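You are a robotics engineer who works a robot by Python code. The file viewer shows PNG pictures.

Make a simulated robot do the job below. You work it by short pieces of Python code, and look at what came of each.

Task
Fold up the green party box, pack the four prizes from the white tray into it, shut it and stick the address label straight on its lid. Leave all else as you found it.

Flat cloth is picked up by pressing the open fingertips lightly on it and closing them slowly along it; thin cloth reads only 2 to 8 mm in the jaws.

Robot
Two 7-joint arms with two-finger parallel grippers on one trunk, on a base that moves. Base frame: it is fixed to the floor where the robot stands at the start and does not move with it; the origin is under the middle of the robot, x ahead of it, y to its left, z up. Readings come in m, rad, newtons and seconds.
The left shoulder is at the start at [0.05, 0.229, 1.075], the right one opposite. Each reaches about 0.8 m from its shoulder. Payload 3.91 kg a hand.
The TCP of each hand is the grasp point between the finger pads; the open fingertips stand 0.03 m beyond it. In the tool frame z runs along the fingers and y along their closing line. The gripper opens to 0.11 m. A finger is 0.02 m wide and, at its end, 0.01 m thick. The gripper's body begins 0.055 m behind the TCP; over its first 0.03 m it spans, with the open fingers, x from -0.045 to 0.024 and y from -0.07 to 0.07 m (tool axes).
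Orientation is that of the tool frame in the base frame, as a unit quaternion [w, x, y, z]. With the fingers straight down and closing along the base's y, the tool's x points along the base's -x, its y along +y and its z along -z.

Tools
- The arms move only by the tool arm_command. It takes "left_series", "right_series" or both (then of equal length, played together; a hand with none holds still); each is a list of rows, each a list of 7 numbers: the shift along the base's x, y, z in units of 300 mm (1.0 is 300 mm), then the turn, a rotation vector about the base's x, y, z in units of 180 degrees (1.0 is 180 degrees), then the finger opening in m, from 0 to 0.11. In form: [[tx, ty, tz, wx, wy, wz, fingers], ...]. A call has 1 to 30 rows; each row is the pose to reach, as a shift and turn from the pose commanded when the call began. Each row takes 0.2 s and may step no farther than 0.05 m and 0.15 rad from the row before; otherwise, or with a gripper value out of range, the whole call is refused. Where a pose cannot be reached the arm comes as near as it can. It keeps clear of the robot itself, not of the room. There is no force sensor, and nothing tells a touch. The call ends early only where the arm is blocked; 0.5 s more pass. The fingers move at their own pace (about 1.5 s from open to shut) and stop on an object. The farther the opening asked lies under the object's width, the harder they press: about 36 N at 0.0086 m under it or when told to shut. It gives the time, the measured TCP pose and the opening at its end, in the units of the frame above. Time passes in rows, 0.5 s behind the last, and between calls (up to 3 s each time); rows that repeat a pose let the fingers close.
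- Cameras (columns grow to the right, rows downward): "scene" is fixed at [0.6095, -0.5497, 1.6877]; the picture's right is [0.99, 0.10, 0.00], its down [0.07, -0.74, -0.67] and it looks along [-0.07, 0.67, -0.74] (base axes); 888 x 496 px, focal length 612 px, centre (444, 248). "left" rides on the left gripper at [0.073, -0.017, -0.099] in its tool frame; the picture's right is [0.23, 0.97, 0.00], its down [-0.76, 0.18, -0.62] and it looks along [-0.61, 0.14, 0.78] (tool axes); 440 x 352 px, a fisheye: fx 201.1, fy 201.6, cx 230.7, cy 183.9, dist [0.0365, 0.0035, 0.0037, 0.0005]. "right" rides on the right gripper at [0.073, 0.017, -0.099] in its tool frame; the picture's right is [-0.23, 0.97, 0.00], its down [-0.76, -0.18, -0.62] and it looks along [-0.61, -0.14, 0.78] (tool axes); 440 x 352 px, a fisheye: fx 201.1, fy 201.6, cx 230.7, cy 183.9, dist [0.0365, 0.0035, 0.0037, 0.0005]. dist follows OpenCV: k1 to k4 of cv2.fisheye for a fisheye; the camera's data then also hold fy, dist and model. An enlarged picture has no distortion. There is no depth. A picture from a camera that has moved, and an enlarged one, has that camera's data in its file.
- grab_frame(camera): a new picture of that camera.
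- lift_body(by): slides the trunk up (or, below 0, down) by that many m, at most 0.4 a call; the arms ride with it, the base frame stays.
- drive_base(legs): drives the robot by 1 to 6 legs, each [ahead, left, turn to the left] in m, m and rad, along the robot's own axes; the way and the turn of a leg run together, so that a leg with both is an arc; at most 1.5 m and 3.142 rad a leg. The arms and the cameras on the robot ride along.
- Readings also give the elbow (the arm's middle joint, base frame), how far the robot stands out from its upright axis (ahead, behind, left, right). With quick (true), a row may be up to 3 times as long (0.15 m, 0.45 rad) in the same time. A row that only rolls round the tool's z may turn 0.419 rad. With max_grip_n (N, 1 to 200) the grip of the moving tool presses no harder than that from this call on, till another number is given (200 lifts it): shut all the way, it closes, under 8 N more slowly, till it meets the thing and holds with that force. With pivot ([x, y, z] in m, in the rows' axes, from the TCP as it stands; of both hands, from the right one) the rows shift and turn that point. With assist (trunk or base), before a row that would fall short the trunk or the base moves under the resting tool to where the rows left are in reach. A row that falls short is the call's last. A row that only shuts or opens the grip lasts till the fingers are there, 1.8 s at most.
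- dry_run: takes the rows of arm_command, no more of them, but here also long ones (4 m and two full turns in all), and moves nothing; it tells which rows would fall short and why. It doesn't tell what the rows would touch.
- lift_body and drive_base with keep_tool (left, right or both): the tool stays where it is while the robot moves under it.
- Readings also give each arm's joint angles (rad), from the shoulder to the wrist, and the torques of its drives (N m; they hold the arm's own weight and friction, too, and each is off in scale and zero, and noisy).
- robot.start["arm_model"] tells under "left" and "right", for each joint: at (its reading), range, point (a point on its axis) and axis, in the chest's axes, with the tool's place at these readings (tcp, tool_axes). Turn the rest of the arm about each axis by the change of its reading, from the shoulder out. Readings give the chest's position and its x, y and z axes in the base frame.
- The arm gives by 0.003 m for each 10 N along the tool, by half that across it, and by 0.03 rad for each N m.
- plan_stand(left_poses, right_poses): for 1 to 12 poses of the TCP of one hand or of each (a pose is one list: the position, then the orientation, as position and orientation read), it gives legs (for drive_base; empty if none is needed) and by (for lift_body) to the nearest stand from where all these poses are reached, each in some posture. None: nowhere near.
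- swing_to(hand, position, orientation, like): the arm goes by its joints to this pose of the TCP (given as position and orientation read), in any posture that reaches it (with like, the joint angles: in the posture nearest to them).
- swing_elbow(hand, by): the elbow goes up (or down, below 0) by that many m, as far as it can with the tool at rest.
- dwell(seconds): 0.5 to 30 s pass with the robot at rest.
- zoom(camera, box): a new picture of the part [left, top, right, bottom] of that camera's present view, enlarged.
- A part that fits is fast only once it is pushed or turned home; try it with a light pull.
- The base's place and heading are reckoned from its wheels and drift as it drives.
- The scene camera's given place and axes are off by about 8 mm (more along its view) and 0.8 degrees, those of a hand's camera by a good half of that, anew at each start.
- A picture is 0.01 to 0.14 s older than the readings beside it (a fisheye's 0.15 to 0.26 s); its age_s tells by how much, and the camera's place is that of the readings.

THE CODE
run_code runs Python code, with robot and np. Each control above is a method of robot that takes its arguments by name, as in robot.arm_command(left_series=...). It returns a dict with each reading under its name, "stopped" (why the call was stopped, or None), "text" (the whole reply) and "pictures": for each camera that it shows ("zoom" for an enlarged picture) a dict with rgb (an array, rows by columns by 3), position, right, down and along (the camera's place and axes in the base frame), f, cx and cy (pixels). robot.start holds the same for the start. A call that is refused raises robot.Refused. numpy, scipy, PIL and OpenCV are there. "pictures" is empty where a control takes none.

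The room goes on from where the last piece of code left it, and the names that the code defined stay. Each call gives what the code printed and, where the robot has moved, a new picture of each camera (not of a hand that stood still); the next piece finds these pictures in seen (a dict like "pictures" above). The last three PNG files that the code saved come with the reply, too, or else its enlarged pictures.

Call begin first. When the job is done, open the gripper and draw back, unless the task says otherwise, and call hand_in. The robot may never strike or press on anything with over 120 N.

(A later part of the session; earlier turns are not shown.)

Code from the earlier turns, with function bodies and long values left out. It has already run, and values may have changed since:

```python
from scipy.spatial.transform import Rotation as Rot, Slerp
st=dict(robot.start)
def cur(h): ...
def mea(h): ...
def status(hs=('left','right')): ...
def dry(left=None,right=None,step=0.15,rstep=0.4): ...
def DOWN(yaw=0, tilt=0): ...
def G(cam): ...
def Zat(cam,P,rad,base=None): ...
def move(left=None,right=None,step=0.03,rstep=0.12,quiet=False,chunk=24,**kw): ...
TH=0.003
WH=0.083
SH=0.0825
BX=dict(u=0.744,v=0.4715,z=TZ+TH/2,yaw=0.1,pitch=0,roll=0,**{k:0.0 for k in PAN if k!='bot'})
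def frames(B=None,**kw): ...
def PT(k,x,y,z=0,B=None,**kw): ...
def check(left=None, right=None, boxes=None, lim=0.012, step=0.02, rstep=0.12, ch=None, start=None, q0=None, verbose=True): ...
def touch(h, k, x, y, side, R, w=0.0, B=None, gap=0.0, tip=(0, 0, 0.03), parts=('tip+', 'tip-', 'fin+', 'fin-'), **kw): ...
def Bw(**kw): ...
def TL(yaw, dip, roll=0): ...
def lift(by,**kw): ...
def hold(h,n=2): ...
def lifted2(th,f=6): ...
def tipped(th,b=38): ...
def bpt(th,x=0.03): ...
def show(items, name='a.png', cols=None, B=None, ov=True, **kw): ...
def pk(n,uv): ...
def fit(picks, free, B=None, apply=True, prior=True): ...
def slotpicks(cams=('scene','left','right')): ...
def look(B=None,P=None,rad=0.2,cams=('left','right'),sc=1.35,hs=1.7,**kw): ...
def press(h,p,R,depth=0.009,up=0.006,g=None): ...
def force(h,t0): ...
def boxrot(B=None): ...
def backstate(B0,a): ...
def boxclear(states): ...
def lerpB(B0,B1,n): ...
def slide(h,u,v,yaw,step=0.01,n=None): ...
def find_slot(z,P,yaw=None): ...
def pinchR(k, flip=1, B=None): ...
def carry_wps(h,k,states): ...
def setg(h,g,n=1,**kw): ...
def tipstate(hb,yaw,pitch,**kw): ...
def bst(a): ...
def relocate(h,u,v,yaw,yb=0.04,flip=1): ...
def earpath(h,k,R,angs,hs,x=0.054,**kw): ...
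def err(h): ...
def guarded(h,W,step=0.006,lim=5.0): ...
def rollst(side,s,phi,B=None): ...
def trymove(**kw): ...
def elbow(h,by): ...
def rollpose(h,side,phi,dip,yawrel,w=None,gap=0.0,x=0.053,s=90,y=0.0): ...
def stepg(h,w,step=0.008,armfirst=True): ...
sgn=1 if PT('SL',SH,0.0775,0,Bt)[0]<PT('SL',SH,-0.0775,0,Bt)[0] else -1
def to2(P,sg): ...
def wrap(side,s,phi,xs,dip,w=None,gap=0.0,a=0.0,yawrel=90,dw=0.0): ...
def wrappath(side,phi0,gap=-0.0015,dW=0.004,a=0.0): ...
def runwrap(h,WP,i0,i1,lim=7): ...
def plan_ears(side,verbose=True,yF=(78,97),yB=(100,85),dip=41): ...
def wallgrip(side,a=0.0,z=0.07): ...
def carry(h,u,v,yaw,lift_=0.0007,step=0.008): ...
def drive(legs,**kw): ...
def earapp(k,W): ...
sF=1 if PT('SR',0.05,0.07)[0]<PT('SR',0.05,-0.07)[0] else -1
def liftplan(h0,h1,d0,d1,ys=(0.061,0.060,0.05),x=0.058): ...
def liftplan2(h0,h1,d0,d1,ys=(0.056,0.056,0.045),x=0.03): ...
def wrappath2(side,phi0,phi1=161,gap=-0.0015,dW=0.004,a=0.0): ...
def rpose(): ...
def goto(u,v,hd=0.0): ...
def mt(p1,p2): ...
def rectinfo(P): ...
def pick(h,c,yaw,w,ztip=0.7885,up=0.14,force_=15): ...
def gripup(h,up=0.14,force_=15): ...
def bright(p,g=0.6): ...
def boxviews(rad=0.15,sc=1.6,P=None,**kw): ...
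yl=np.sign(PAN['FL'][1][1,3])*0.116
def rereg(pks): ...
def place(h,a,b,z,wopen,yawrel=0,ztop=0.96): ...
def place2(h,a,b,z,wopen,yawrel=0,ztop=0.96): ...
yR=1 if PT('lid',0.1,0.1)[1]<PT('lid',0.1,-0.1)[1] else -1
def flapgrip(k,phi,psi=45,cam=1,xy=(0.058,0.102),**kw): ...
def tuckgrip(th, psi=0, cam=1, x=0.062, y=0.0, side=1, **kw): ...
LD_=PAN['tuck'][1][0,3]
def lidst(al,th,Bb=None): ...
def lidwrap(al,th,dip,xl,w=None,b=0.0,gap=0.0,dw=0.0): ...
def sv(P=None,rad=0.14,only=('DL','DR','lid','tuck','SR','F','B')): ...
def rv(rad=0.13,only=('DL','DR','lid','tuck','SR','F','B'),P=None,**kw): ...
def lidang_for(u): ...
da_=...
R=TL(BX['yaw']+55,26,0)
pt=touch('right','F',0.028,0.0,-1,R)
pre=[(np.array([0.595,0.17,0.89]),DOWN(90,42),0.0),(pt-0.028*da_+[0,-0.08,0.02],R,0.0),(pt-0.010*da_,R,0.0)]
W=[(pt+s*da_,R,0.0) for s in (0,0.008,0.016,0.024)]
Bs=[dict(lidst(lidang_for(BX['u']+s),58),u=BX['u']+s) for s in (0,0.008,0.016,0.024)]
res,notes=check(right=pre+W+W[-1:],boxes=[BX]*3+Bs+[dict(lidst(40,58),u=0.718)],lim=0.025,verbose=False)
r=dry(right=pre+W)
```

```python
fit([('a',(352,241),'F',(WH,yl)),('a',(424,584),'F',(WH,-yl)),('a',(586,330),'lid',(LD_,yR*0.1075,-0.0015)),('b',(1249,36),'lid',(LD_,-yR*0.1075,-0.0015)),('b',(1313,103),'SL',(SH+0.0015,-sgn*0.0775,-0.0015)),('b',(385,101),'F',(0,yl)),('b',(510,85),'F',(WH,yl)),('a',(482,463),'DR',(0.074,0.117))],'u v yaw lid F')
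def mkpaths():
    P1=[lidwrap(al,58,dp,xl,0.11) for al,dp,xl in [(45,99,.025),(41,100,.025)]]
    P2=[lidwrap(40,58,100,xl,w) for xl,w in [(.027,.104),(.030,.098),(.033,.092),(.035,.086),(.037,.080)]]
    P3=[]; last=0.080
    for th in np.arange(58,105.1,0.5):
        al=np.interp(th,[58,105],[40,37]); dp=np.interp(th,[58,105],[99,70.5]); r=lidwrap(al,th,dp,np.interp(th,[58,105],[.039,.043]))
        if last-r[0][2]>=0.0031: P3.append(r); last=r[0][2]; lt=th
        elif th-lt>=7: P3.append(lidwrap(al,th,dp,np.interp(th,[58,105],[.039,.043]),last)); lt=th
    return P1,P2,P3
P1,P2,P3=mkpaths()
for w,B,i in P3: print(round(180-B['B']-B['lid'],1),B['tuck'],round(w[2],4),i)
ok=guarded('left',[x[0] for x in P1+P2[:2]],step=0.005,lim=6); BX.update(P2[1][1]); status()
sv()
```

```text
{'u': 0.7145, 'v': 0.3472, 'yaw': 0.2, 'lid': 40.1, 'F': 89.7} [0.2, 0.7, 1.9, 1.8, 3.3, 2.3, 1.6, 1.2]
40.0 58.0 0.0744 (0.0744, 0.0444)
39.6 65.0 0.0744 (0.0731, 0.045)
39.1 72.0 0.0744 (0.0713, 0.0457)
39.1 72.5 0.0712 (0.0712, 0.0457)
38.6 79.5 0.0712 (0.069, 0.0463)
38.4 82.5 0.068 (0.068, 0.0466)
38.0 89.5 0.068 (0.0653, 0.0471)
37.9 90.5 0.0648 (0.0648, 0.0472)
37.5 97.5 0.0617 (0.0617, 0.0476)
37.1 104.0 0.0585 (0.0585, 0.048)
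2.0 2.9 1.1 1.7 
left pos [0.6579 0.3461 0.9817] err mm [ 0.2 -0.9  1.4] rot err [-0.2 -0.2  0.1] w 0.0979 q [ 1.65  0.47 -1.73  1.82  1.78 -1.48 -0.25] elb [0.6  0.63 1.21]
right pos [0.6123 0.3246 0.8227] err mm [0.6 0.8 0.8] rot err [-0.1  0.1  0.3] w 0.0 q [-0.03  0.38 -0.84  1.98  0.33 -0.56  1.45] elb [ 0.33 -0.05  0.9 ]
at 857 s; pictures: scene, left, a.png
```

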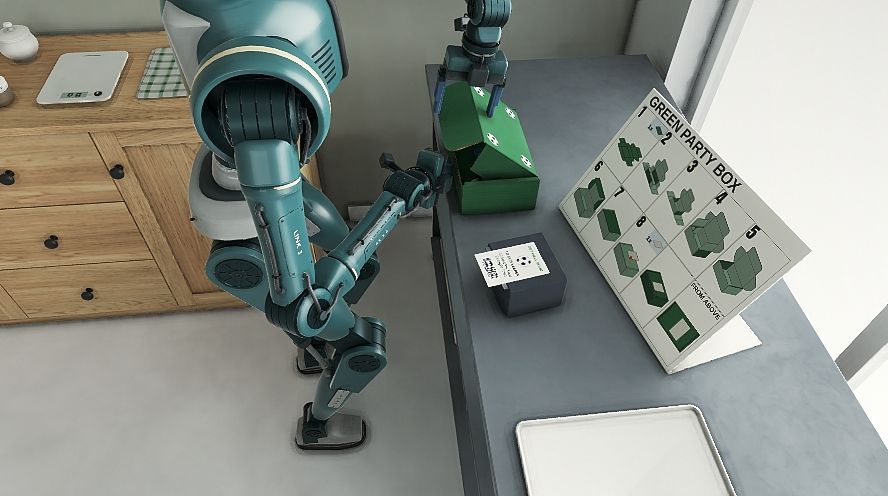

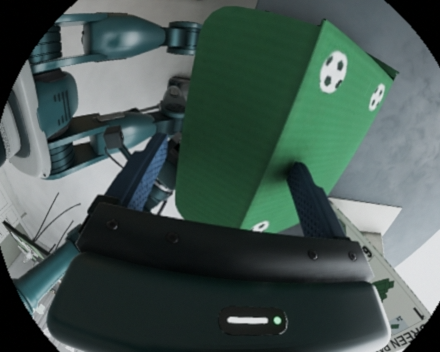

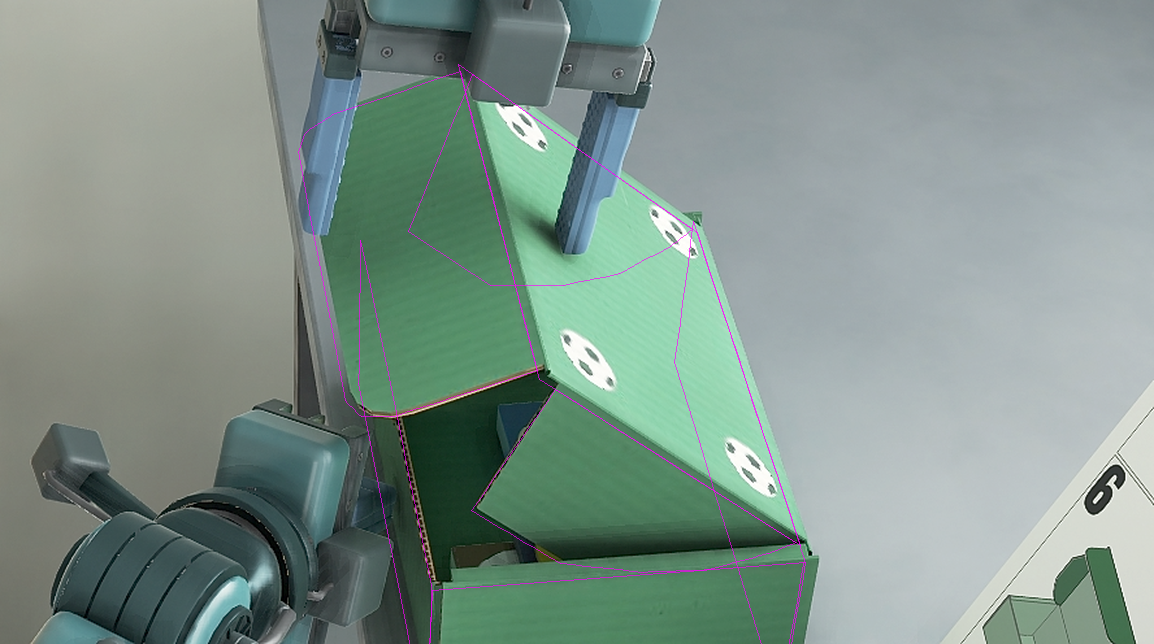

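```python
def runP(h,P,lim=6):
    for w,B,i in P:
        move(**{h:[w,w]},step=0.005,quiet=True); BX.update({k:B[k] for k in ('B','lid','tuck')})
        print(round(180-B['B']-B['lid']),B['tuck'],round(err(h),1),st[h+'_grip_width'],round(w[2],4),end=' | ')
        if err(h)>lim or abs(st[h+'_grip_width']-w[2])>0.004: print('resist'); return False
    print(); return True
runP('left',P2[2:]+P3[:2])
sv()
da_=frames()['bot'][:3,0]; db_=frames()['bot'][:3,1]; pc,Rc=cur('right')
for hd,dp in ((100,55),(105,60),(95,62)):
    R=TL(BX['yaw']+hd,dp,0); yB=1 if PT('B',0.03,0.03)[1]<PT('B',0.03,-0.03)[1] else -1
    pt=touch('right','B',0.03,yB*0.025,-1,R); f=R.apply([0,0,1])
    pre=[(pc-0.025*da_-0.01*db_,Rc,0.0),(pc-0.025*da_-0.13*db_+[0,0,0.04],TL(75,40,0),0.0),(np.array([0.66,0.15,0.92]),R,0.0),(np.array([pt[0]+0.012,0.17,0.92]),R,0.0),(pt+0.012*da_-0.06*f,R,0.0),(pt+0.01*da_,R,0.0),(pt,R,0.0)]
    res,notes=check(right=pre,lim=0.025,verbose=False); print(hd,dp,{k:(round(v[0]*1000),v[1]) for k,v in res.items() if k[0]!='left'},notes[:1]); r=dry(right=pre)
```

```text
40 58 2.4 0.0919 0.092 | 40 58 2.3 0.0859 0.086 | 40 58 0.9 0.0798 0.08 | 40 58.0 1.2 0.0738 0.0744 | 40 65.0 1.4 0.0738 0.0744 | 
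100 55 {('right', 'tip+', 'F'): (11, 0), ('right', 'fin+', 'F'): (22, 0), ('right', 'tip-', 'table'): (20, 0), ('right', 'tip-', 'bot'): (23, 6), ('right', 'tip-', 'F'): (13, 0), ('right', 'body', 'tuck'): (10, 1), ('right', 'tip+', 'SR'): (22, 4), ('right', 'body', 'disp'): (25, 2), ('right', 'tip+', 'B'): (0, 6), ('right', 'tip+', 'BR'): (22, 4), ('right', 'tip+', 'lid'): (16, 5), ('right', 'tip+', 'DR'): (22, 4), ('right', 'tip+', 'TR'): (24, 4), ('right', 'tip+', 'IR'): (24, 4), ('right', 'tip-', 'B'): (1, 6), ('right', 'tip-', 'BR'): (20, 4), ('right', 'tip-', 'lid'): (18, 4), ('right', 'tip-', 'DR'): (21, 4), ('right', 'tip-', 'SR'): (19, 4), ('right', 'tip-', 'TR'): (22, 4), ('right', 'tip-', 'IR'): (23, 4), ('right', 'fin-', 'B'): (3, 6), ('right', 'fin-', 'lid'): (6, 6), ('right', 'fin+', 'B'): (1, 6), ('right', 'fin+', 'lid'): (3, 6), ('right', 'body', 'SR'): (2, 6), ('right', 'cam', 'lid'): (-1, 6), ('right', 'cam', 'DR'): (-1, 6), ('right', 'car-', 'B'): (7, 6), ('right', 'car-', 'lid'): (7, 6), ('right', 'body', 'B'): (0, 6), ('right', 'body', 'BR'): (2, 6), ('right', 'body', 'lid'): (0, 6), ('right', 'body', 'DR'): (4, 6), ('right', 'body', 'TR'): (5, 6), ('right', 'body', 'IR'): (5, 6), ('right', 'car+', 'B'): (8, 6), ('right', 'car+', 'lid'): (8, 6), ('right', 'body', 'stand'): (24, 5), ('right', 'car-', 'DR'): (19, 6), ('right', 'car-', 'TR'): (23, 6), ('right', 'car-', 'IR'): (23, 6), ('right', 'stalk', 'lid'): (22, 6), ('right', 'stalk', 'DR'): (22, 6)} []
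every row is in reach
105 60 {('right', 'tip+', 'F'): (11, 0), ('right', 'fin+', 'F'): (22, 0), ('right', 'tip-', 'table'): (20, 0), ('right', 'tip-', 'bot'): (24, 0), ('right', 'tip-', 'F'): (13, 0), ('right', 'body', 'tuck'): (10, 1), ('right', 'tip+', 'SR'): (24, 4), ('right', 'body', 'disp'): (25, 2), ('right', 'tip+', 'B'): (0, 6), ('right', 'tip+', 'BR'): (24, 4), ('right', 'tip+', 'lid'): (17, 5), ('right', 'tip+', 'DR'): (24, 4), ('right', 'tip-', 'B'): (2, 6), ('right', 'tip-', 'BR'): (23, 4), ('right', 'tip-', 'lid'): (20, 5), ('right', 'tip-', 'DR'): (24, 4), ('right', 'tip-', 'SR'): (22, 4), ('right', 'fin+', 'B'): (1, 6), ('right', 'fin+', 'lid'): (4, 6), ('right', 'fin-', 'B'): (5, 6), ('right', 'fin-', 'lid'): (9, 6), ('right', 'body', 'B'): (7, 6), ('right', 'body', 'BR'): (10, 6), ('right', 'body', 'lid'): (7, 6), ('right', 'body', 'SR'): (10, 6), ('right', 'cam', 'lid'): (-1, 6), ('right', 'cam', 'DR'): (-1, 6), ('right', 'car+', 'B'): (13, 6), ('right', 'car+', 'lid'): (13, 6), ('right', 'car-', 'B'): (12, 6), ('right', 'car-', 'lid'): (12, 6), ('right', 'body', 'stand'): (20, 5), ('right', 'body', 'DR'): (10, 6), ('right', 'body', 'TR'): (12, 6), ('right', 'body', 'IR'): (12, 6)} []
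every row is in reach
95 62 {('right', 'tip+', 'F'): (11, 0), ('right', 'fin+', 'F'): (22, 0), ('right', 'tip-', 'table'): (20, 0), ('right', 'tip-', 'bot'): (24, 0), ('right', 'tip-', 'F'): (13, 0), ('right', 'body', 'tuck'): (10, 1), ('right', 'tip+', 'SR'): (22, 4), ('right', 'tip+', 'B'): (1, 6), ('right', 'tip+', 'BR'): (22, 4), ('right', 'tip+', 'lid'): (13, 5), ('right', 'tip+', 'DR'): (21, 4), ('right', 'tip+', 'TR'): (23, 4), ('right', 'tip+', 'IR'): (23, 4), ('right', 'tip-', 'B'): (1, 6), ('right', 'tip-', 'BR'): (19, 4), ('right', 'tip-', 'lid'): (14, 5), ('right', 'tip-', 'DR'): (19, 4), ('right', 'tip-', 'SR'): (18, 4), ('right', 'tip-', 'TR'): (21, 4), ('right', 'tip-', 'IR'): (22, 4), ('right', 'fin-', 'B'): (1, 6), ('right', 'fin-', 'lid'): (3, 6), ('right', 'fin+', 'B'): (0, 6), ('right', 'fin+', 'lid'): (1, 6), ('right', 'cam', 'lid'): (-1, 6), ('right', 'cam', 'DR'): (7, 6), ('right', 'car-', 'B'): (3, 6), ('right', 'car-', 'lid'): (3, 6), ('right', 'body', 'B'): (1, 6), ('right', 'body', 'BR'): (2, 6), ('right', 'body', 'lid'): (-1, 6), ('right', 'body', 'DR'): (0, 6), ('right', 'body', 'SR'): (0, 6), ('right', 'body', 'TR'): (0, 6), ('right', 'body', 'IR'): (0, 6), ('right', 'car+', 'B'): (10, 6), ('right', 'car+', 'lid'): (9, 6), ('right', 'stalk', 'lid'): (22, 6)} []
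every row is in reach
at 860 s; pictures: scene, left, a.png
```

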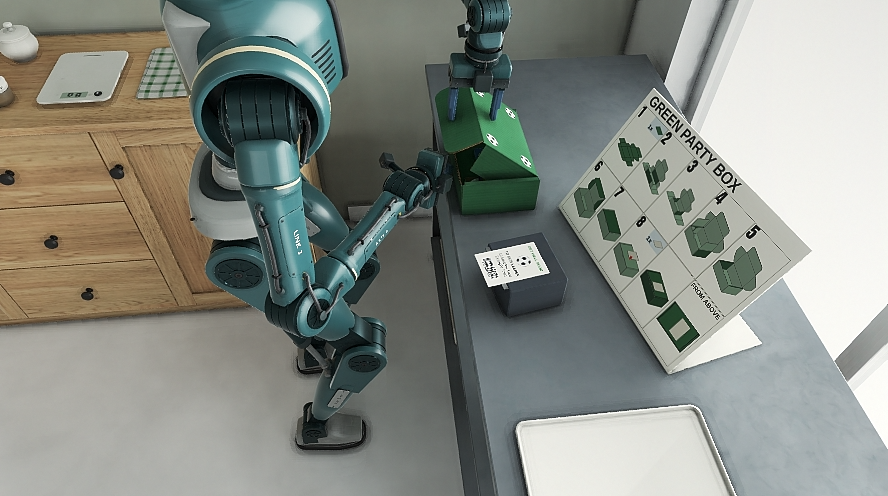

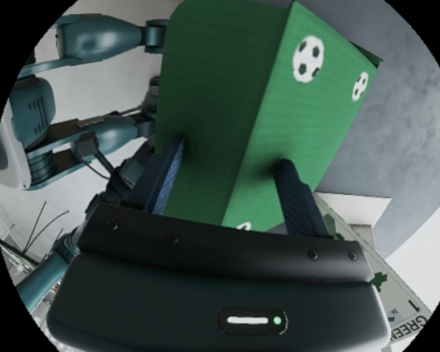

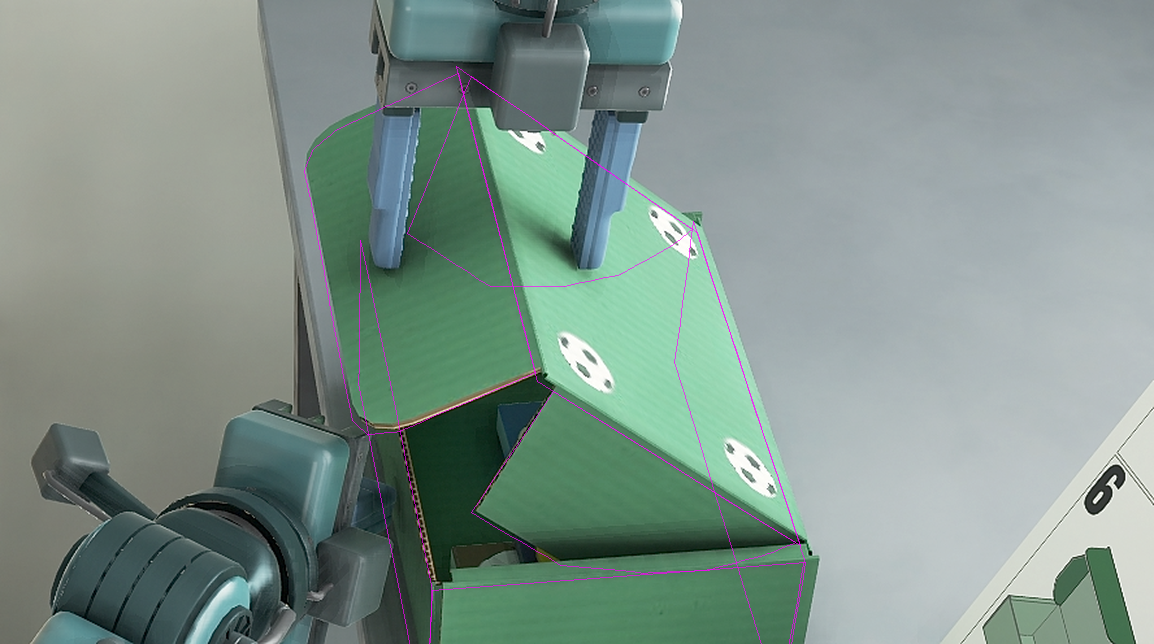

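```python
out=[]
for yawd in (90,60,120,180-30):
  for tilt in (10,25):
    for lean in (8,16):
        R=Rot.from_euler('y',lean,degrees=True)*Rot.from_euler('x',tilt,degrees=True)*DOWN(yawd)
        f=R.apply([0,0,1]); pt=touch('right','B',0.052,yB*0.03,-1,R)
        res,notes=check(right=[(pt,R,0.0)],start={'right':(pt,R,0.0)},q0={'right':[1.3,0.4,-1.5,1.3,1.5,-1.4,0]},lim=0.03,verbose=False)
        o={k:round(v[0]*1000) for k,v in res.items() if k[0]!='left' and k[1][:3] not in('tip','fin')}; m=min(o,key=o.get) if o else None
        print(yawd,tilt,lean,np.round(f,2),m,o.get(m),notes[:1])
```

```text
90 10 8 [-0.14  0.17 -0.98] ('right', 'body', 'lid') 16 []
90 10 16 [-0.27  0.17 -0.95] ('right', 'body', 'lid') 28 []
90 25 8 [-0.13  0.42 -0.9 ] ('right', 'body', 'lid') 5 []
90 25 16 [-0.25  0.42 -0.87] ('right', 'body', 'lid') 17 []
60 10 8 [-0.14  0.17 -0.98] ('right', 'body', 'lid') 22 []
60 10 16 [-0.27  0.17 -0.95] None None []
60 25 8 [-0.13  0.42 -0.9 ] ('right', 'body', 'lid') 19 []
60 25 16 [-0.25  0.42 -0.87] ('right', 'body', 'stand') 19 []
120 10 8 [-0.14  0.17 -0.98] ('right', 'body', 'lid') 18 []
120 10 16 [-0.27  0.17 -0.95] None None []
120 25 8 [-0.13  0.42 -0.9 ] ('right', 'body', 'lid') 8 []
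120 25 16 [-0.25  0.42 -0.87] ('right', 'body', 'lid') 16 []
150 10 8 [-0.14  0.17 -0.98] ('right', 'cam', 'stand') 18 []
150 10 16 [-0.27  0.17 -0.95] ('right', 'cam', 'stand') 2 []
150 25 8 [-0.13  0.42 -0.9 ] ('right', 'body', 'lid') 5 []
150 25 16 [-0.25  0.42 -0.87] ('right', 'cam', 'stand') 1 []
at 860 s; pictures: none, as the robot has not moved
```

```python
R=Rot.from_euler('y',13,degrees=True)*Rot.from_euler('x',14,degrees=True)*DOWN(70); f=R.apply([0,0,1])
pt=touch('right','B',0.052,yB*0.03,-1,R)
pre=[(pc-0.028*da_-0.01*db_,Rc,0.0),(pc-0.03*da_-0.13*db_+[0,0,0.035],TL(72,36,0),0.0),(np.array([0.63,0.16,0.90]),TL(80,55,0),0.0),(np.array([0.72,0.15,0.93]),R,0.0),(np.array([pt[0]+0.014,0.19,0.93]),R,0.0),(pt+0.014*da_-0.055*f,R,0.0),(pt+0.01*da_,R,0.0),(pt+0.001*da_,R,0.0)]
res,notes=check(right=pre,lim=0.03,verbose=False); print({k:(round(v[0]*1000),v[1]) for k,v in res.items() if k[0]!='left'},notes[:1]); r=dry(right=pre)
mn=min(v[0] for k,v in res.items() if k[0]!='left' and not(k[1][:3] in('tip','fin') and v[1]>=6)); print(mn)
assert 'every row' in r['text'] and mn>0.008
move(right=pre[:-1],step=0.018); move(right=pre[-1:],step=0.003); status()
sv(); show([(bright(G('right')),1.6),(bright(G('left')),1.6)],'b.png',only=['DL','DR','lid','tuck','F','SR','B'])
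```

```text
{('right', 'tip+', 'table'): (29, 0), ('right', 'tip+', 'F'): (12, 0), ('right', 'fin+', 'F'): (23, 0), ('right', 'tip-', 'table'): (20, 0), ('right', 'tip-', 'bot'): (25, 0), ('right', 'tip-', 'F'): (15, 0), ('right', 'fin-', 'F'): (28, 0), ('right', 'body', 'tuck'): (14, 0), ('right', 'pod', 'F'): (27, 0), ('right', 'tip+', 'SR'): (29, 2), ('right', 'body', 'stand'): (23, 5), ('right', 'tip+', 'B'): (1, 7), ('right', 'tip+', 'lid'): (7, 7), ('right', 'tip-', 'B'): (10, 7), ('right', 'tip-', 'lid'): (17, 7), ('right', 'fin+', 'B'): (1, 7), ('right', 'fin+', 'lid'): (1, 7), ('right', 'fin-', 'B'): (15, 7), ('right', 'fin-', 'lid'): (16, 7), ('right', 'body', 'lid'): (26, 7)} []
every row is in reach
0.012206374808044587
right pos [0.8244 0.312  0.8629] err mm [1.3 1.6 1.2] rot err [ 0.  -0.2  0. ] w 0.0 q [ 1.2  -0.13 -1.16  0.5   1.33 -1.5  -0.62] elb [0.61 0.11 1.09]
right pos [0.818  0.3121 0.864 ] err mm [3.9 1.8 2.3] rot err [ 0.  -0.2  0. ] w 0.0 q [ 1.2  -0.08 -1.23  0.62  1.39 -1.49 -0.56] elb [0.61 0.09 1.08]
left pos [0.6731 0.346  0.9689] err mm [ 0.2 -1.1  0.5] rot err [-0.1  0.1 -0.2] w 0.0739 q [ 1.64  0.46 -1.74  1.82  1.67 -1.43 -0.24] elb [0.6  0.63 1.2 ]
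right pos [0.818  0.3121 0.864 ] err mm [3.9 1.8 2.3] rot err [ 0.  -0.2  0. ] w 0.0 q [ 1.2  -0.08 -1.23  0.62  1.39 -1.49 -0.56] elb [0.61 0.09 1.08]
at 871 s; pictures: scene, right, a.png, b.png
```

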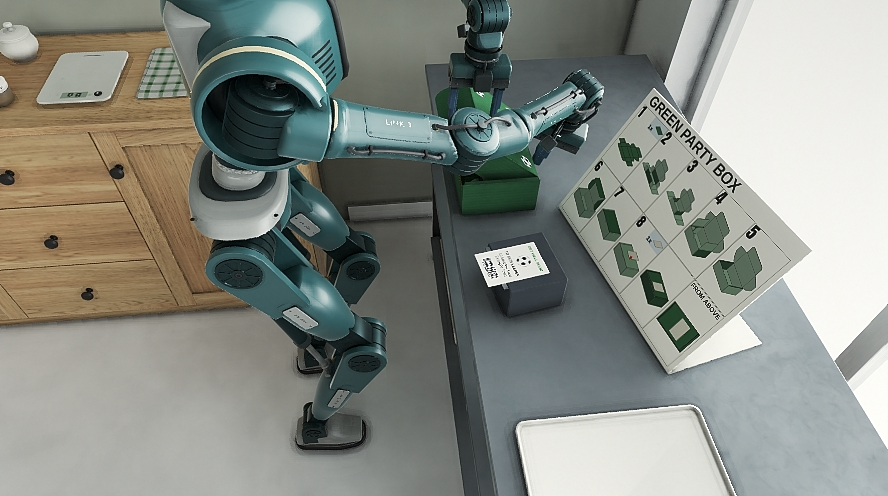

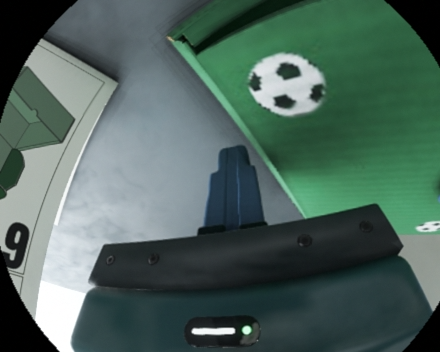

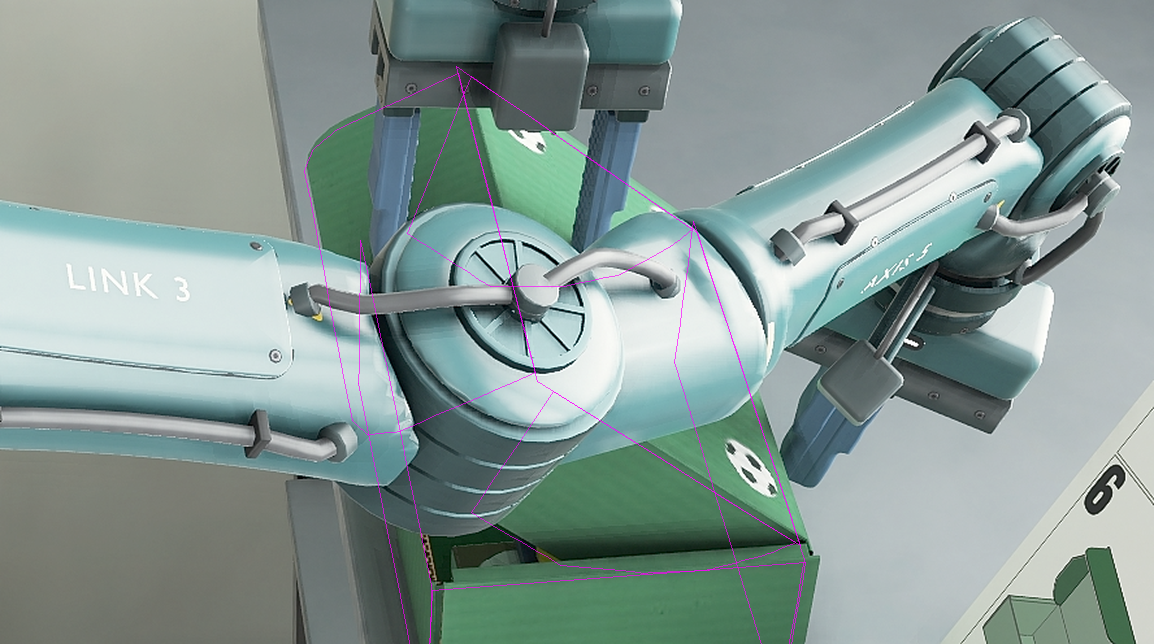

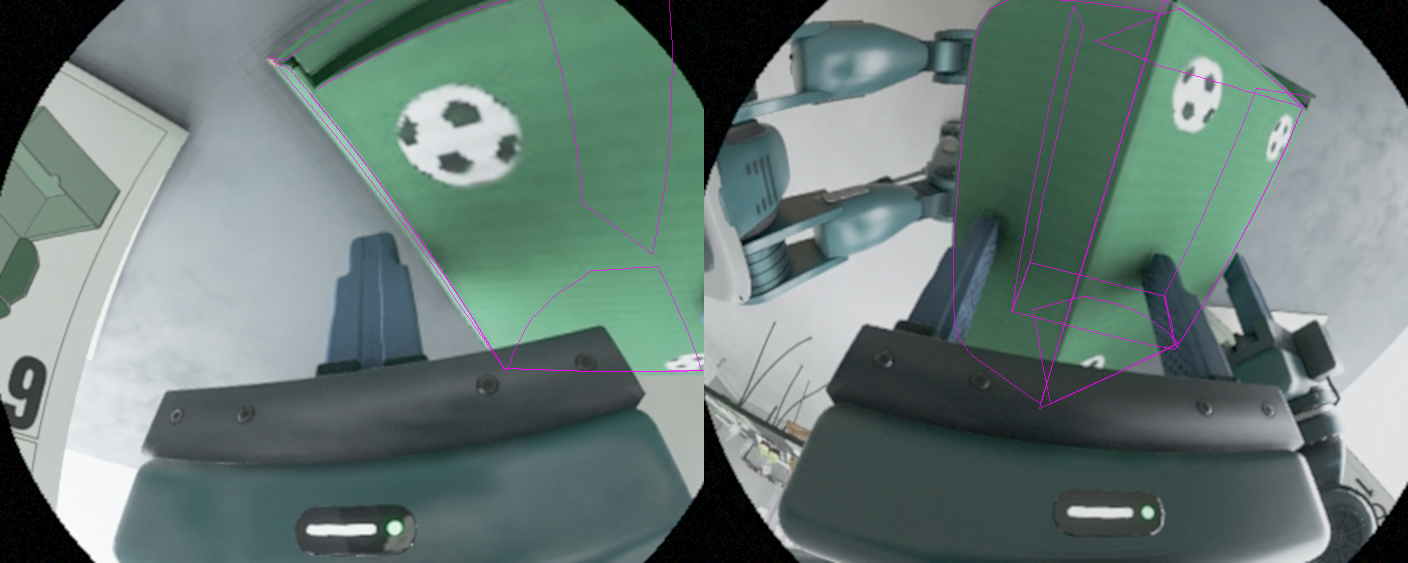

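```python
p,R=cur('right'); move(right=[(p-0.0065*da_,R),(None,None)],step=0.002)
res,notes=check(left=[x[0] for x in P3[2:]],boxes=[x[1] for x in P3[2:]],lim=0.02,verbose=False); print({k:(round(v[0]*1000),v[1]) for k,v in res.items()},notes[:1])
runP('left',P3[2:]); status()
sv(); show([(bright(G('right')),1.3),(bright(G('left')),2)],'b.png',only=['tuck','F','lid'])
```

```text
right pos [0.8116 0.3099 0.8638] err mm [ 4.  -0.4  2.1] rot err [ 0.1 -0.3  0.2] w 0.0 q [ 1.18 -0.04 -1.23  0.69  1.39 -1.5  -0.52] elb [0.61 0.08 1.08]
{('left', 'tip+', 'lid'): (0, 7), ('left', 'tip-', 'tuck'): (0, 7), ('right', 'tip+', 'B'): (-1, 0), ('right', 'tip+', 'lid'): (2, 3), ('right', 'fin+', 'B'): (-1, 0), ('right', 'fin+', 'lid'): (-1, 1), ('right', 'tip-', 'B'): (4, 0), ('right', 'tip-', 'lid'): (11, 5), ('right', 'fin-', 'B'): (9, 0), ('right', 'fin-', 'lid'): (10, 3), ('left', 'fin+', 'lid'): (15, 7), ('left', 'fin-', 'tuck'): (18, 7)} []
39 72.0 2.2 0.0739 0.0744 | 39 72.5 1.8 0.071 0.0712 | 39 79.5 2.1 0.071 0.0712 | 38 82.5 2.2 0.0682 0.068 | 38 89.5 1.6 0.0682 0.068 | 38 90.5 2.3 0.0645 0.0648 | 37 97.5 2.9 0.0621 0.0617 | 37 104.0 2.8 0.059 0.0585 | 
left pos [0.6684 0.3469 0.951 ] err mm [-1.4 -0.1  2.4] rot err [-0.1  0.7 -0.1] w 0.059 q [ 1.68  0.48 -1.88  2.1   1.19 -1.32  0.12] elb [0.6  0.64 1.21]
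right pos [0.8106 0.3102 0.8625] err mm [ 3.  -0.1  0.8] rot err [ 0.  -0.2  0. ] w 0.0 q [ 1.18 -0.04 -1.23  0.69  1.39 -1.49 -0.52] elb [0.61 0.09 1.08]
at 877 s; pictures: scene, right, left, a.png, b.png
```

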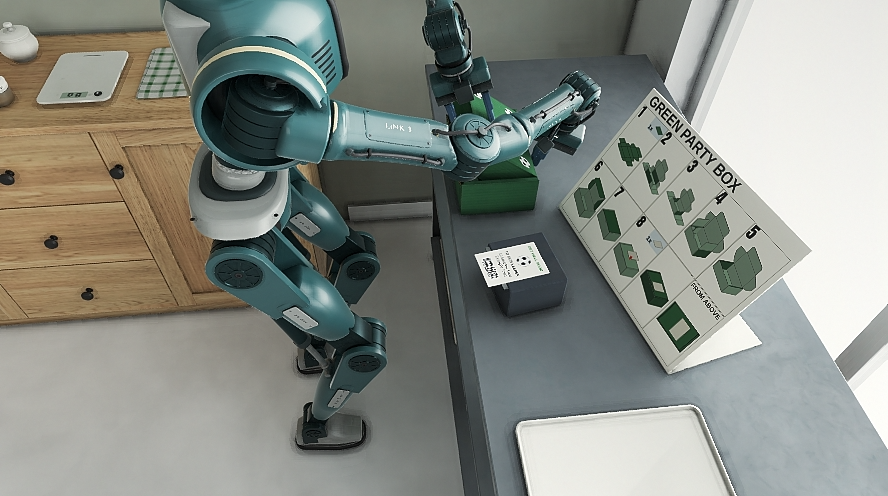

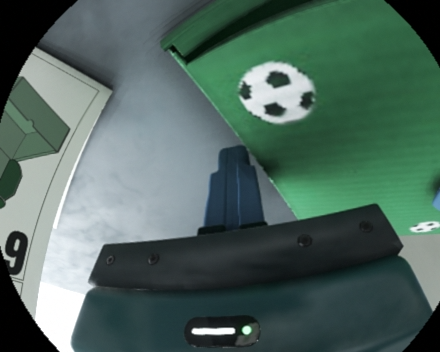

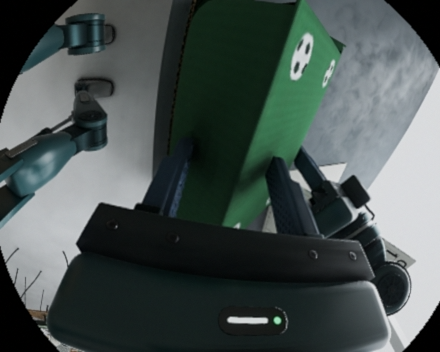

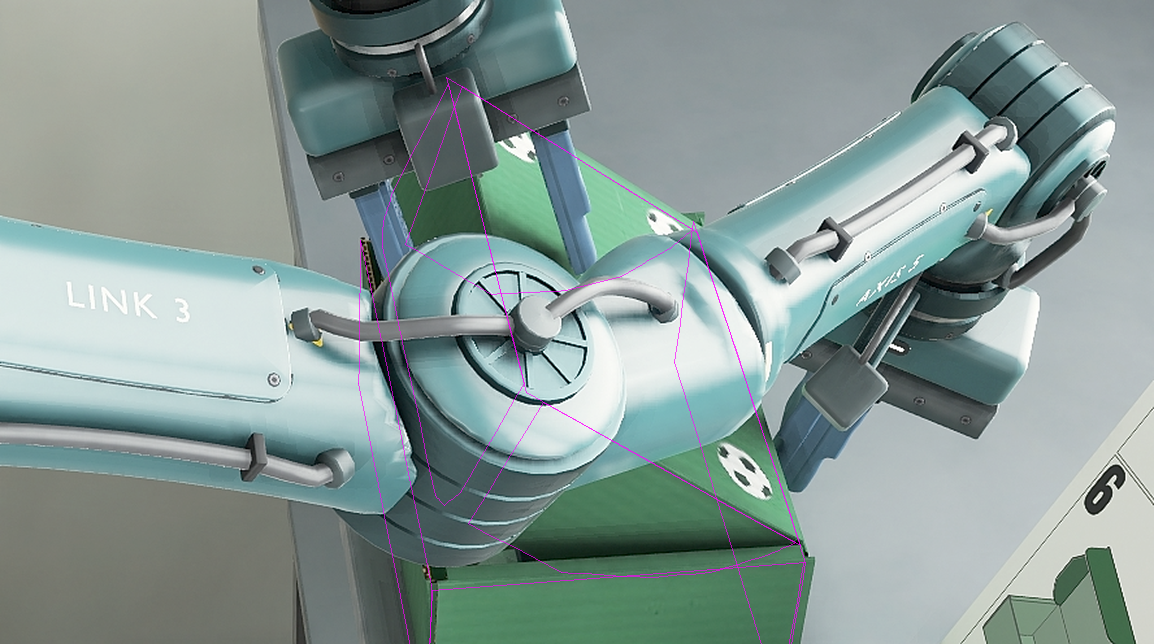

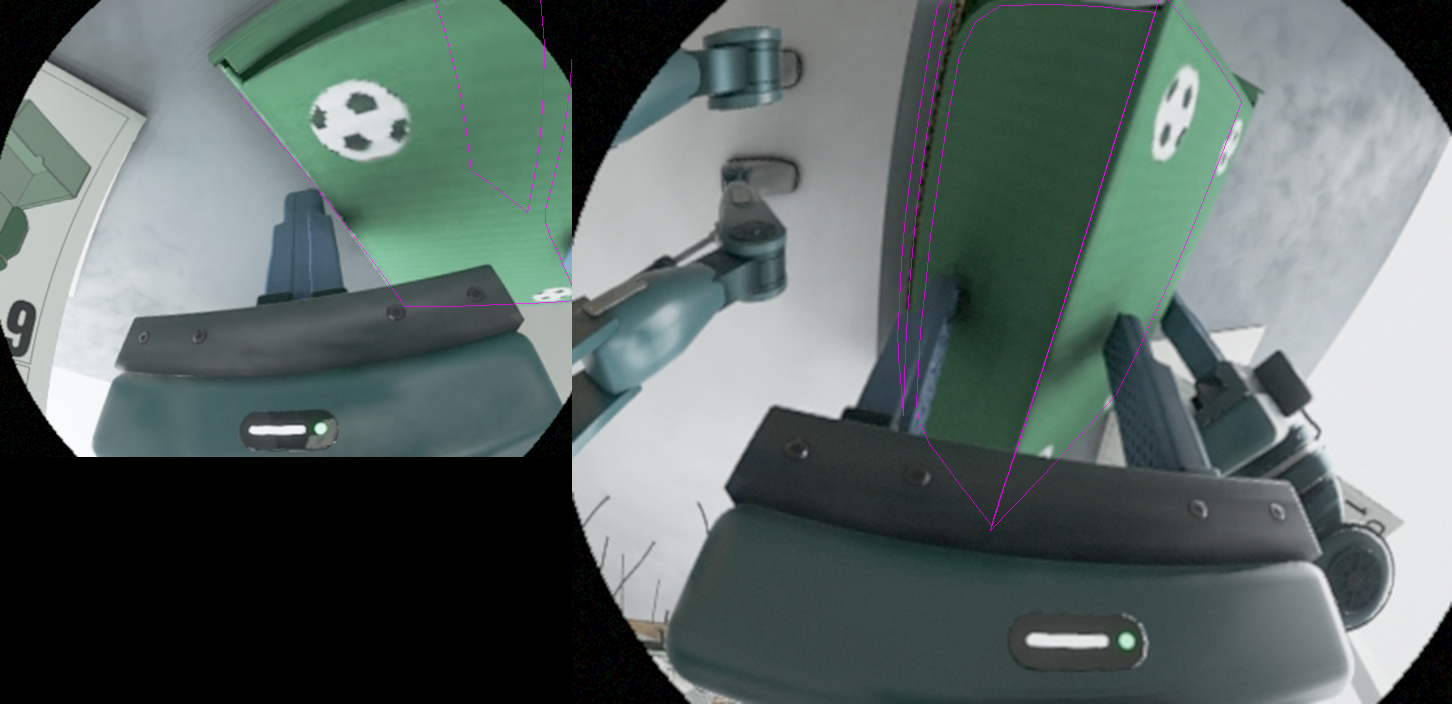

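```python
zl=bright(Zat('left',PT('bot',-0.06,0.07,0.11),0.06),0.5); zs=bright(Zat('scene',PT('bot',-0.06,0.09,0.11),0.04),0.6)
show([(zl,1.8)],'b.png',ov=False); show([(zs,1.3)],'a.png',ov=False); show([(zl,1.8)],'c.png',only=['tuck','F','lid','TL'])
```

```text
at 877 s; pictures: b.png, a.png, c.png
```

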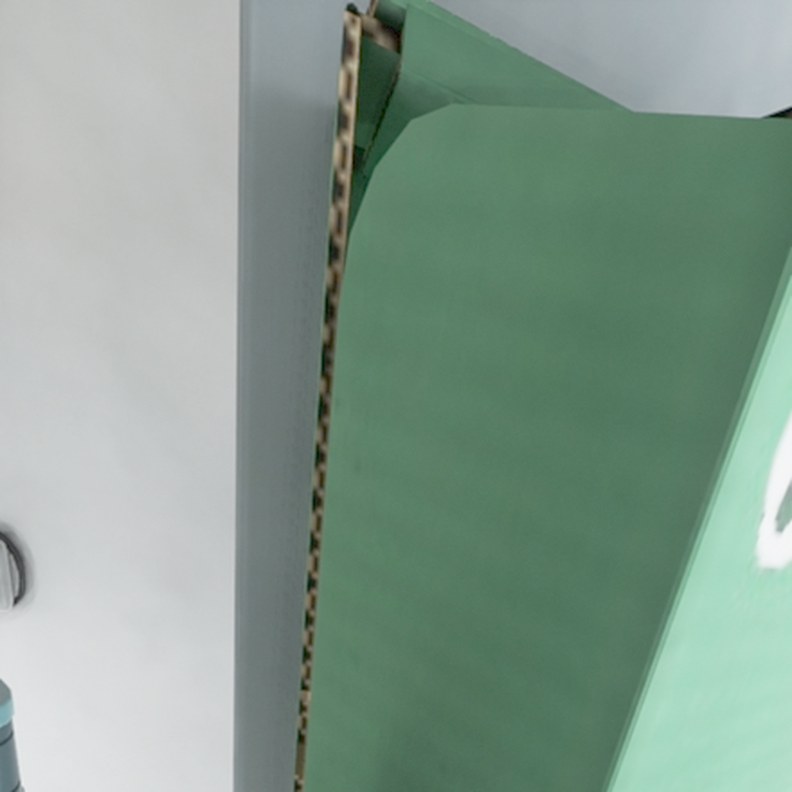

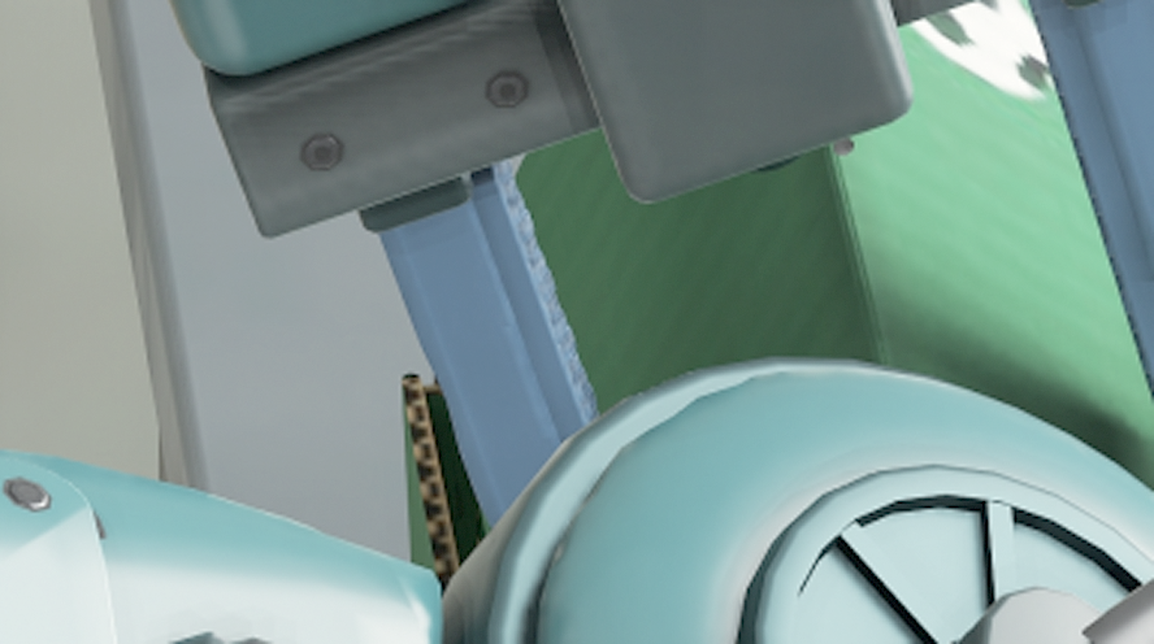

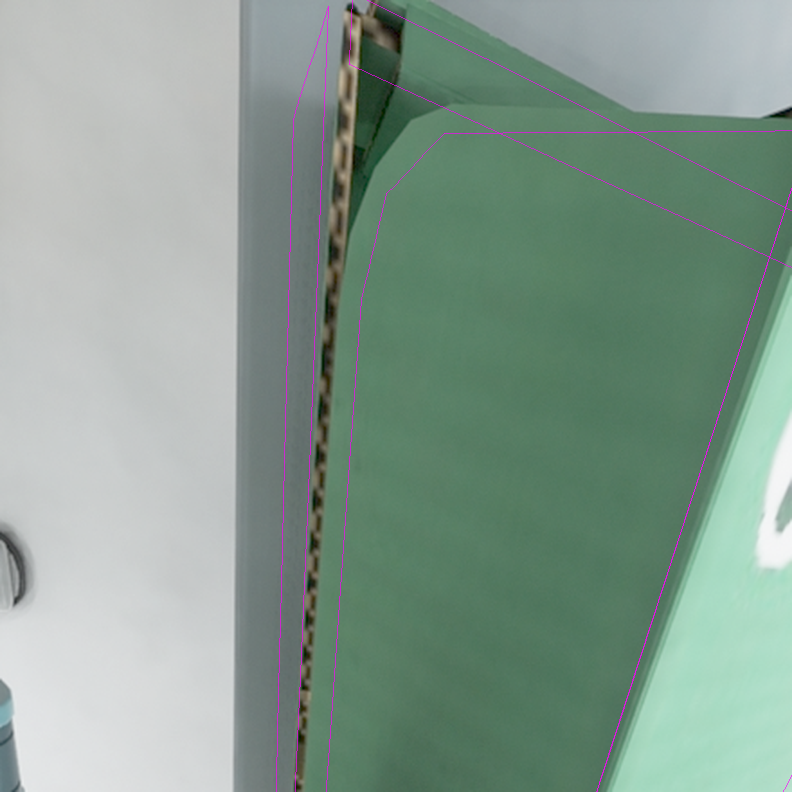

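```python
yT=-yR  # tuck's y toward the left
zr=bright(G('right')); 
pks=[('b',(351,14),'F',(WH,yl)),('b',(299,740),'F',(WH,yl),(WH,-yl)),('b',(340,270),'tuck',(0.076,0.08,-0.0015),(0.076,-0.08,-0.0015)),('b',(308,760),'tuck',(0.076,0.08,-0.0015),(0.076,-0.08,-0.0015)),
('b',(455,103),'tuck',(0.058,yT*0.102,-0.0015)),('b',(785,245),'tuck',(0,0.1,-0.0015),(0,-0.1,-0.0015)),('b',(603,790),'tuck',(0,0.1,-0.0015),(0,-0.1,-0.0015)),
('a',(411,377),'F',(WH,yl)),('a',(836,160),'tuck',(0,0.1,-0.0015),(0,-0.1,-0.0015)),('a',(880,355),'tuck',(0,0.1,-0.0015),(0,-0.1,-0.0015)),(zr,np.array([165,46]),'SR',(SH+0.0015,-sF*0.0775,-0.0015)),('b',(634,112),'SL',(SH+0.0015,0.07,-0.0015),(SH+0.0015,-0.07,-0.0015))]
fit(pks,'u v yaw F lid tuck')
def tuckgap(B=None):
    F=frames(B); H=F['lid'][:3,3]; tip=PT('tuck',0.076,0,-TH/2,B); w=PT('F',WH,0,TH/2,B)
    return round((np.linalg.norm(w-H)-np.linalg.norm(tip-H))*1000,1),round((tip[2]-w[2])*1000,1)
print(tuckgap(),180-BX['B']-BX['lid'],BX['B'])
```

```text
{'u': 0.7153, 'v': 0.3475, 'yaw': -0.6, 'F': 89.4, 'lid': 52.8, 'tuck': 100.2} [1.6, 0.1, 0.4, 0.2, 2.3, 1.5, 1.1, 0.9, 1.0, 0.9, 0.4, 0.4]
(np.float64(-3.6), np.float64(24.4)) 37.689021078819984 89.5
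at 877 s; pictures: none, as the robot has not moved
```

```python
r_=lidwrap(36,110,67,.043); print(r_[0][2],r_[2])
runP('left',[r_]); BX.update(tuck=106)
def tuckview():
    zl=bright(Zat('left',PT('bot',-0.06,0.06,0.10),0.06),0.5); zs=bright(Zat('scene',PT('bot',-0.05,0.0,0.11),0.11),0.6)
    show([(zl,1.8)],'b.png',only=['tuck','F']); show([(zs,1.3)],'a.png',only=['tuck','F','lid'])
tuckview(); status()
```

```text
0.05458410004377445 (0.0546, 0.0476)
36 110 2.4 0.0547 0.0546 | 
left pos [0.6684 0.3472 0.9467] err mm [-1.5 -0.8  1.7] rot err [-0.   0.5 -0. ] w 0.0547 q [ 1.67  0.48 -1.91  2.14  1.08 -1.32  0.18] elb [0.6  0.63 1.21]
right pos [0.8107 0.3101 0.8626] err mm [ 3.1 -0.2  0.9] rot err [ 0.1 -0.3  0. ] w 0.0 q [ 1.18 -0.04 -1.23  0.69  1.39 -1.49 -0.52] elb [0.61 0.08 1.08]
at 878 s; pictures: scene, left, b.png, a.png
```

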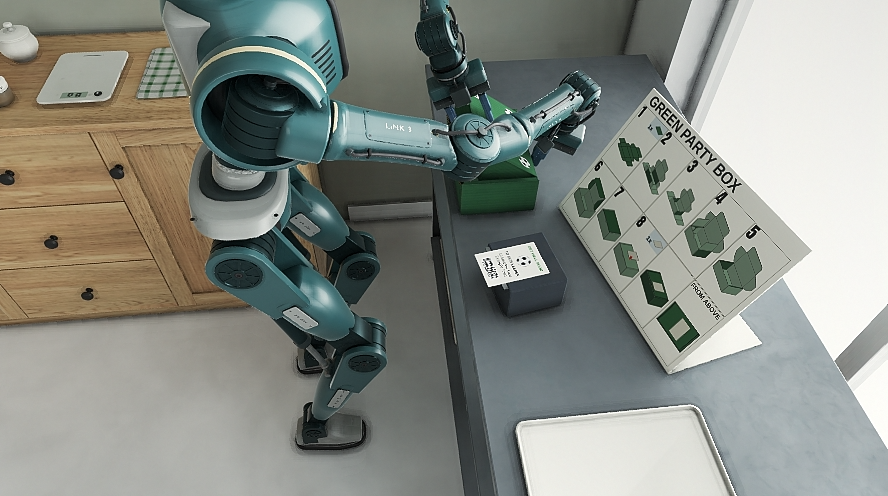

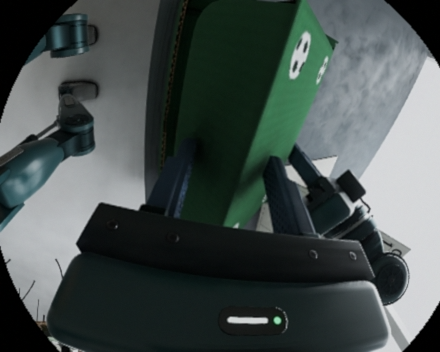

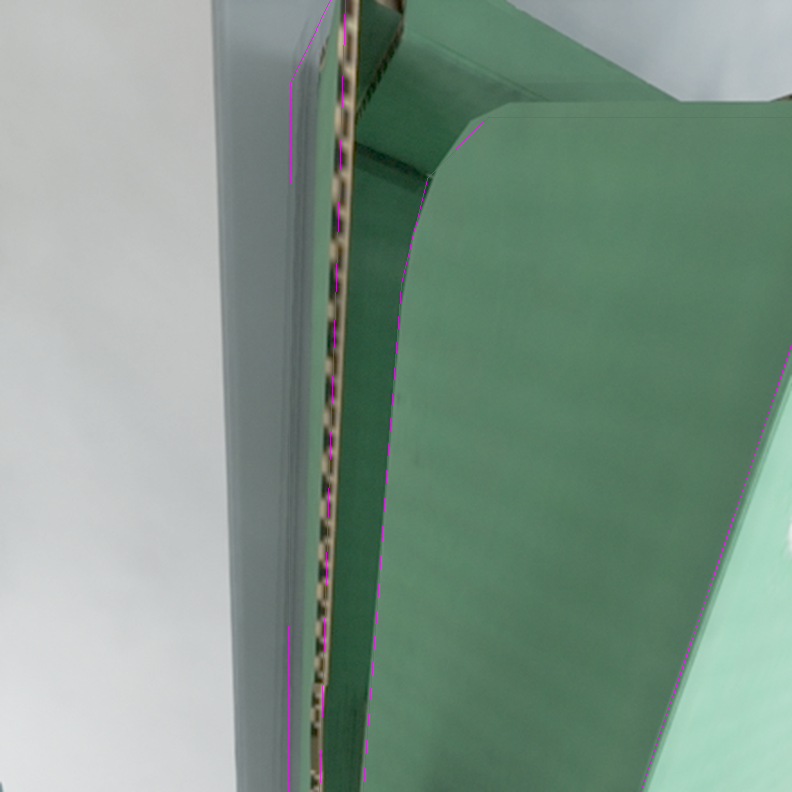

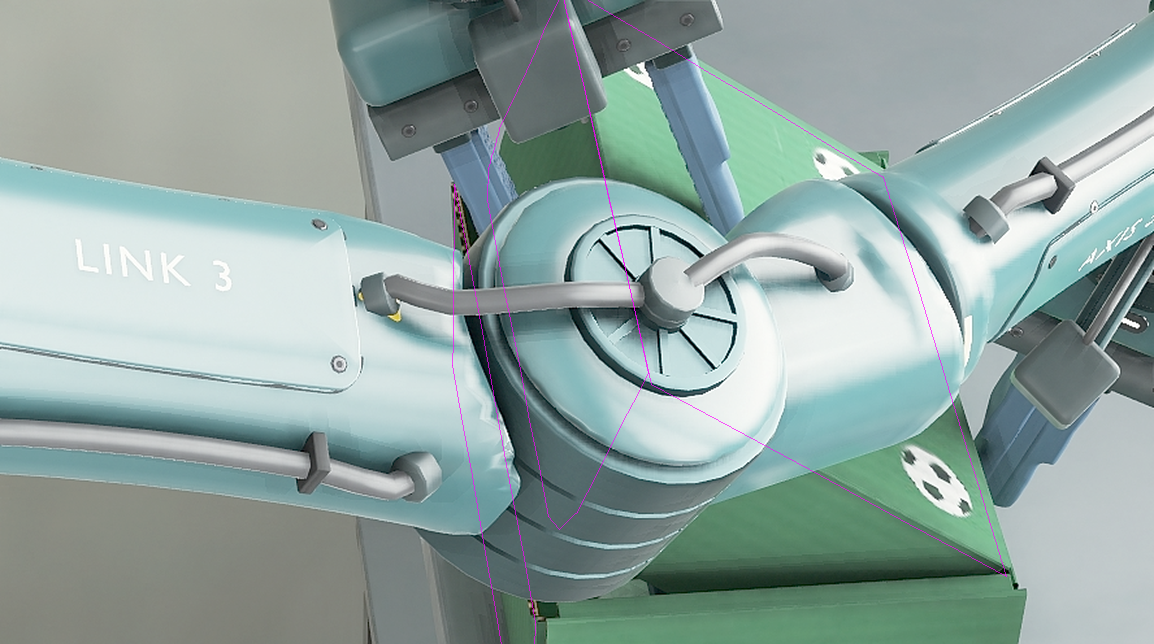

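```python
print(tuckgap()); wq=r_[0][2]
P4=[lidwrap(al,110,67-(36-al),.043,wq) for al in (33,30,27.5,25,23)]
res,notes=check(left=[x[0] for x in P4],boxes=[dict(x[1],tuck=106) for x in P4],lim=0.02,verbose=False); print({k:(round(v[0]*1000),v[1]) for k,v in res.items() if k[0]!='right'},notes[:1]); r=dry(left=[x[0] for x in P4])
assert 'every row' in r['text']
runP('left',P4,lim=5); BX.update(tuck=106); print(tuckgap()); tuckview(); status()
```

```text
(np.float64(3.7), np.float64(16.7))
{('left', 'tip+', 'lid'): (0, 2), ('left', 'fin+', 'lid'): (14, 0), ('left', 'tip-', 'tuck'): (-1, 1), ('left', 'fin-', 'tuck'): (15, 1), ('left', 'tip-', 'F'): (5, 4)} []
every row is in reach
33 110 2.0 0.0547 0.0546 | 30 110 2.3 0.0547 0.0546 | 28 110 3.7 0.0547 0.0546 | 25 110 2.3 0.0548 0.0546 | 23 110 2.4 0.0547 0.0546 | 
(np.float64(3.7), np.float64(-17.4))
left pos [0.6528 0.3475 0.9164] err mm [-2.  -0.6  1.2] rot err [ 0.   0.  -0.3] w 0.0547 q [ 1.57  0.42 -2.04  2.25  0.66 -1.44  0.44] elb [0.61 0.62 1.18]
right pos [0.8109 0.3099 0.8621] err mm [ 3.3 -0.4  0.4] rot err [-0.  -0.3  0. ] w 0.0 q [ 1.18 -0.04 -1.23  0.69  1.39 -1.49 -0.52] elb [0.61 0.09 1.08]
at 882 s; pictures: scene, left, b.png, a.png
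```

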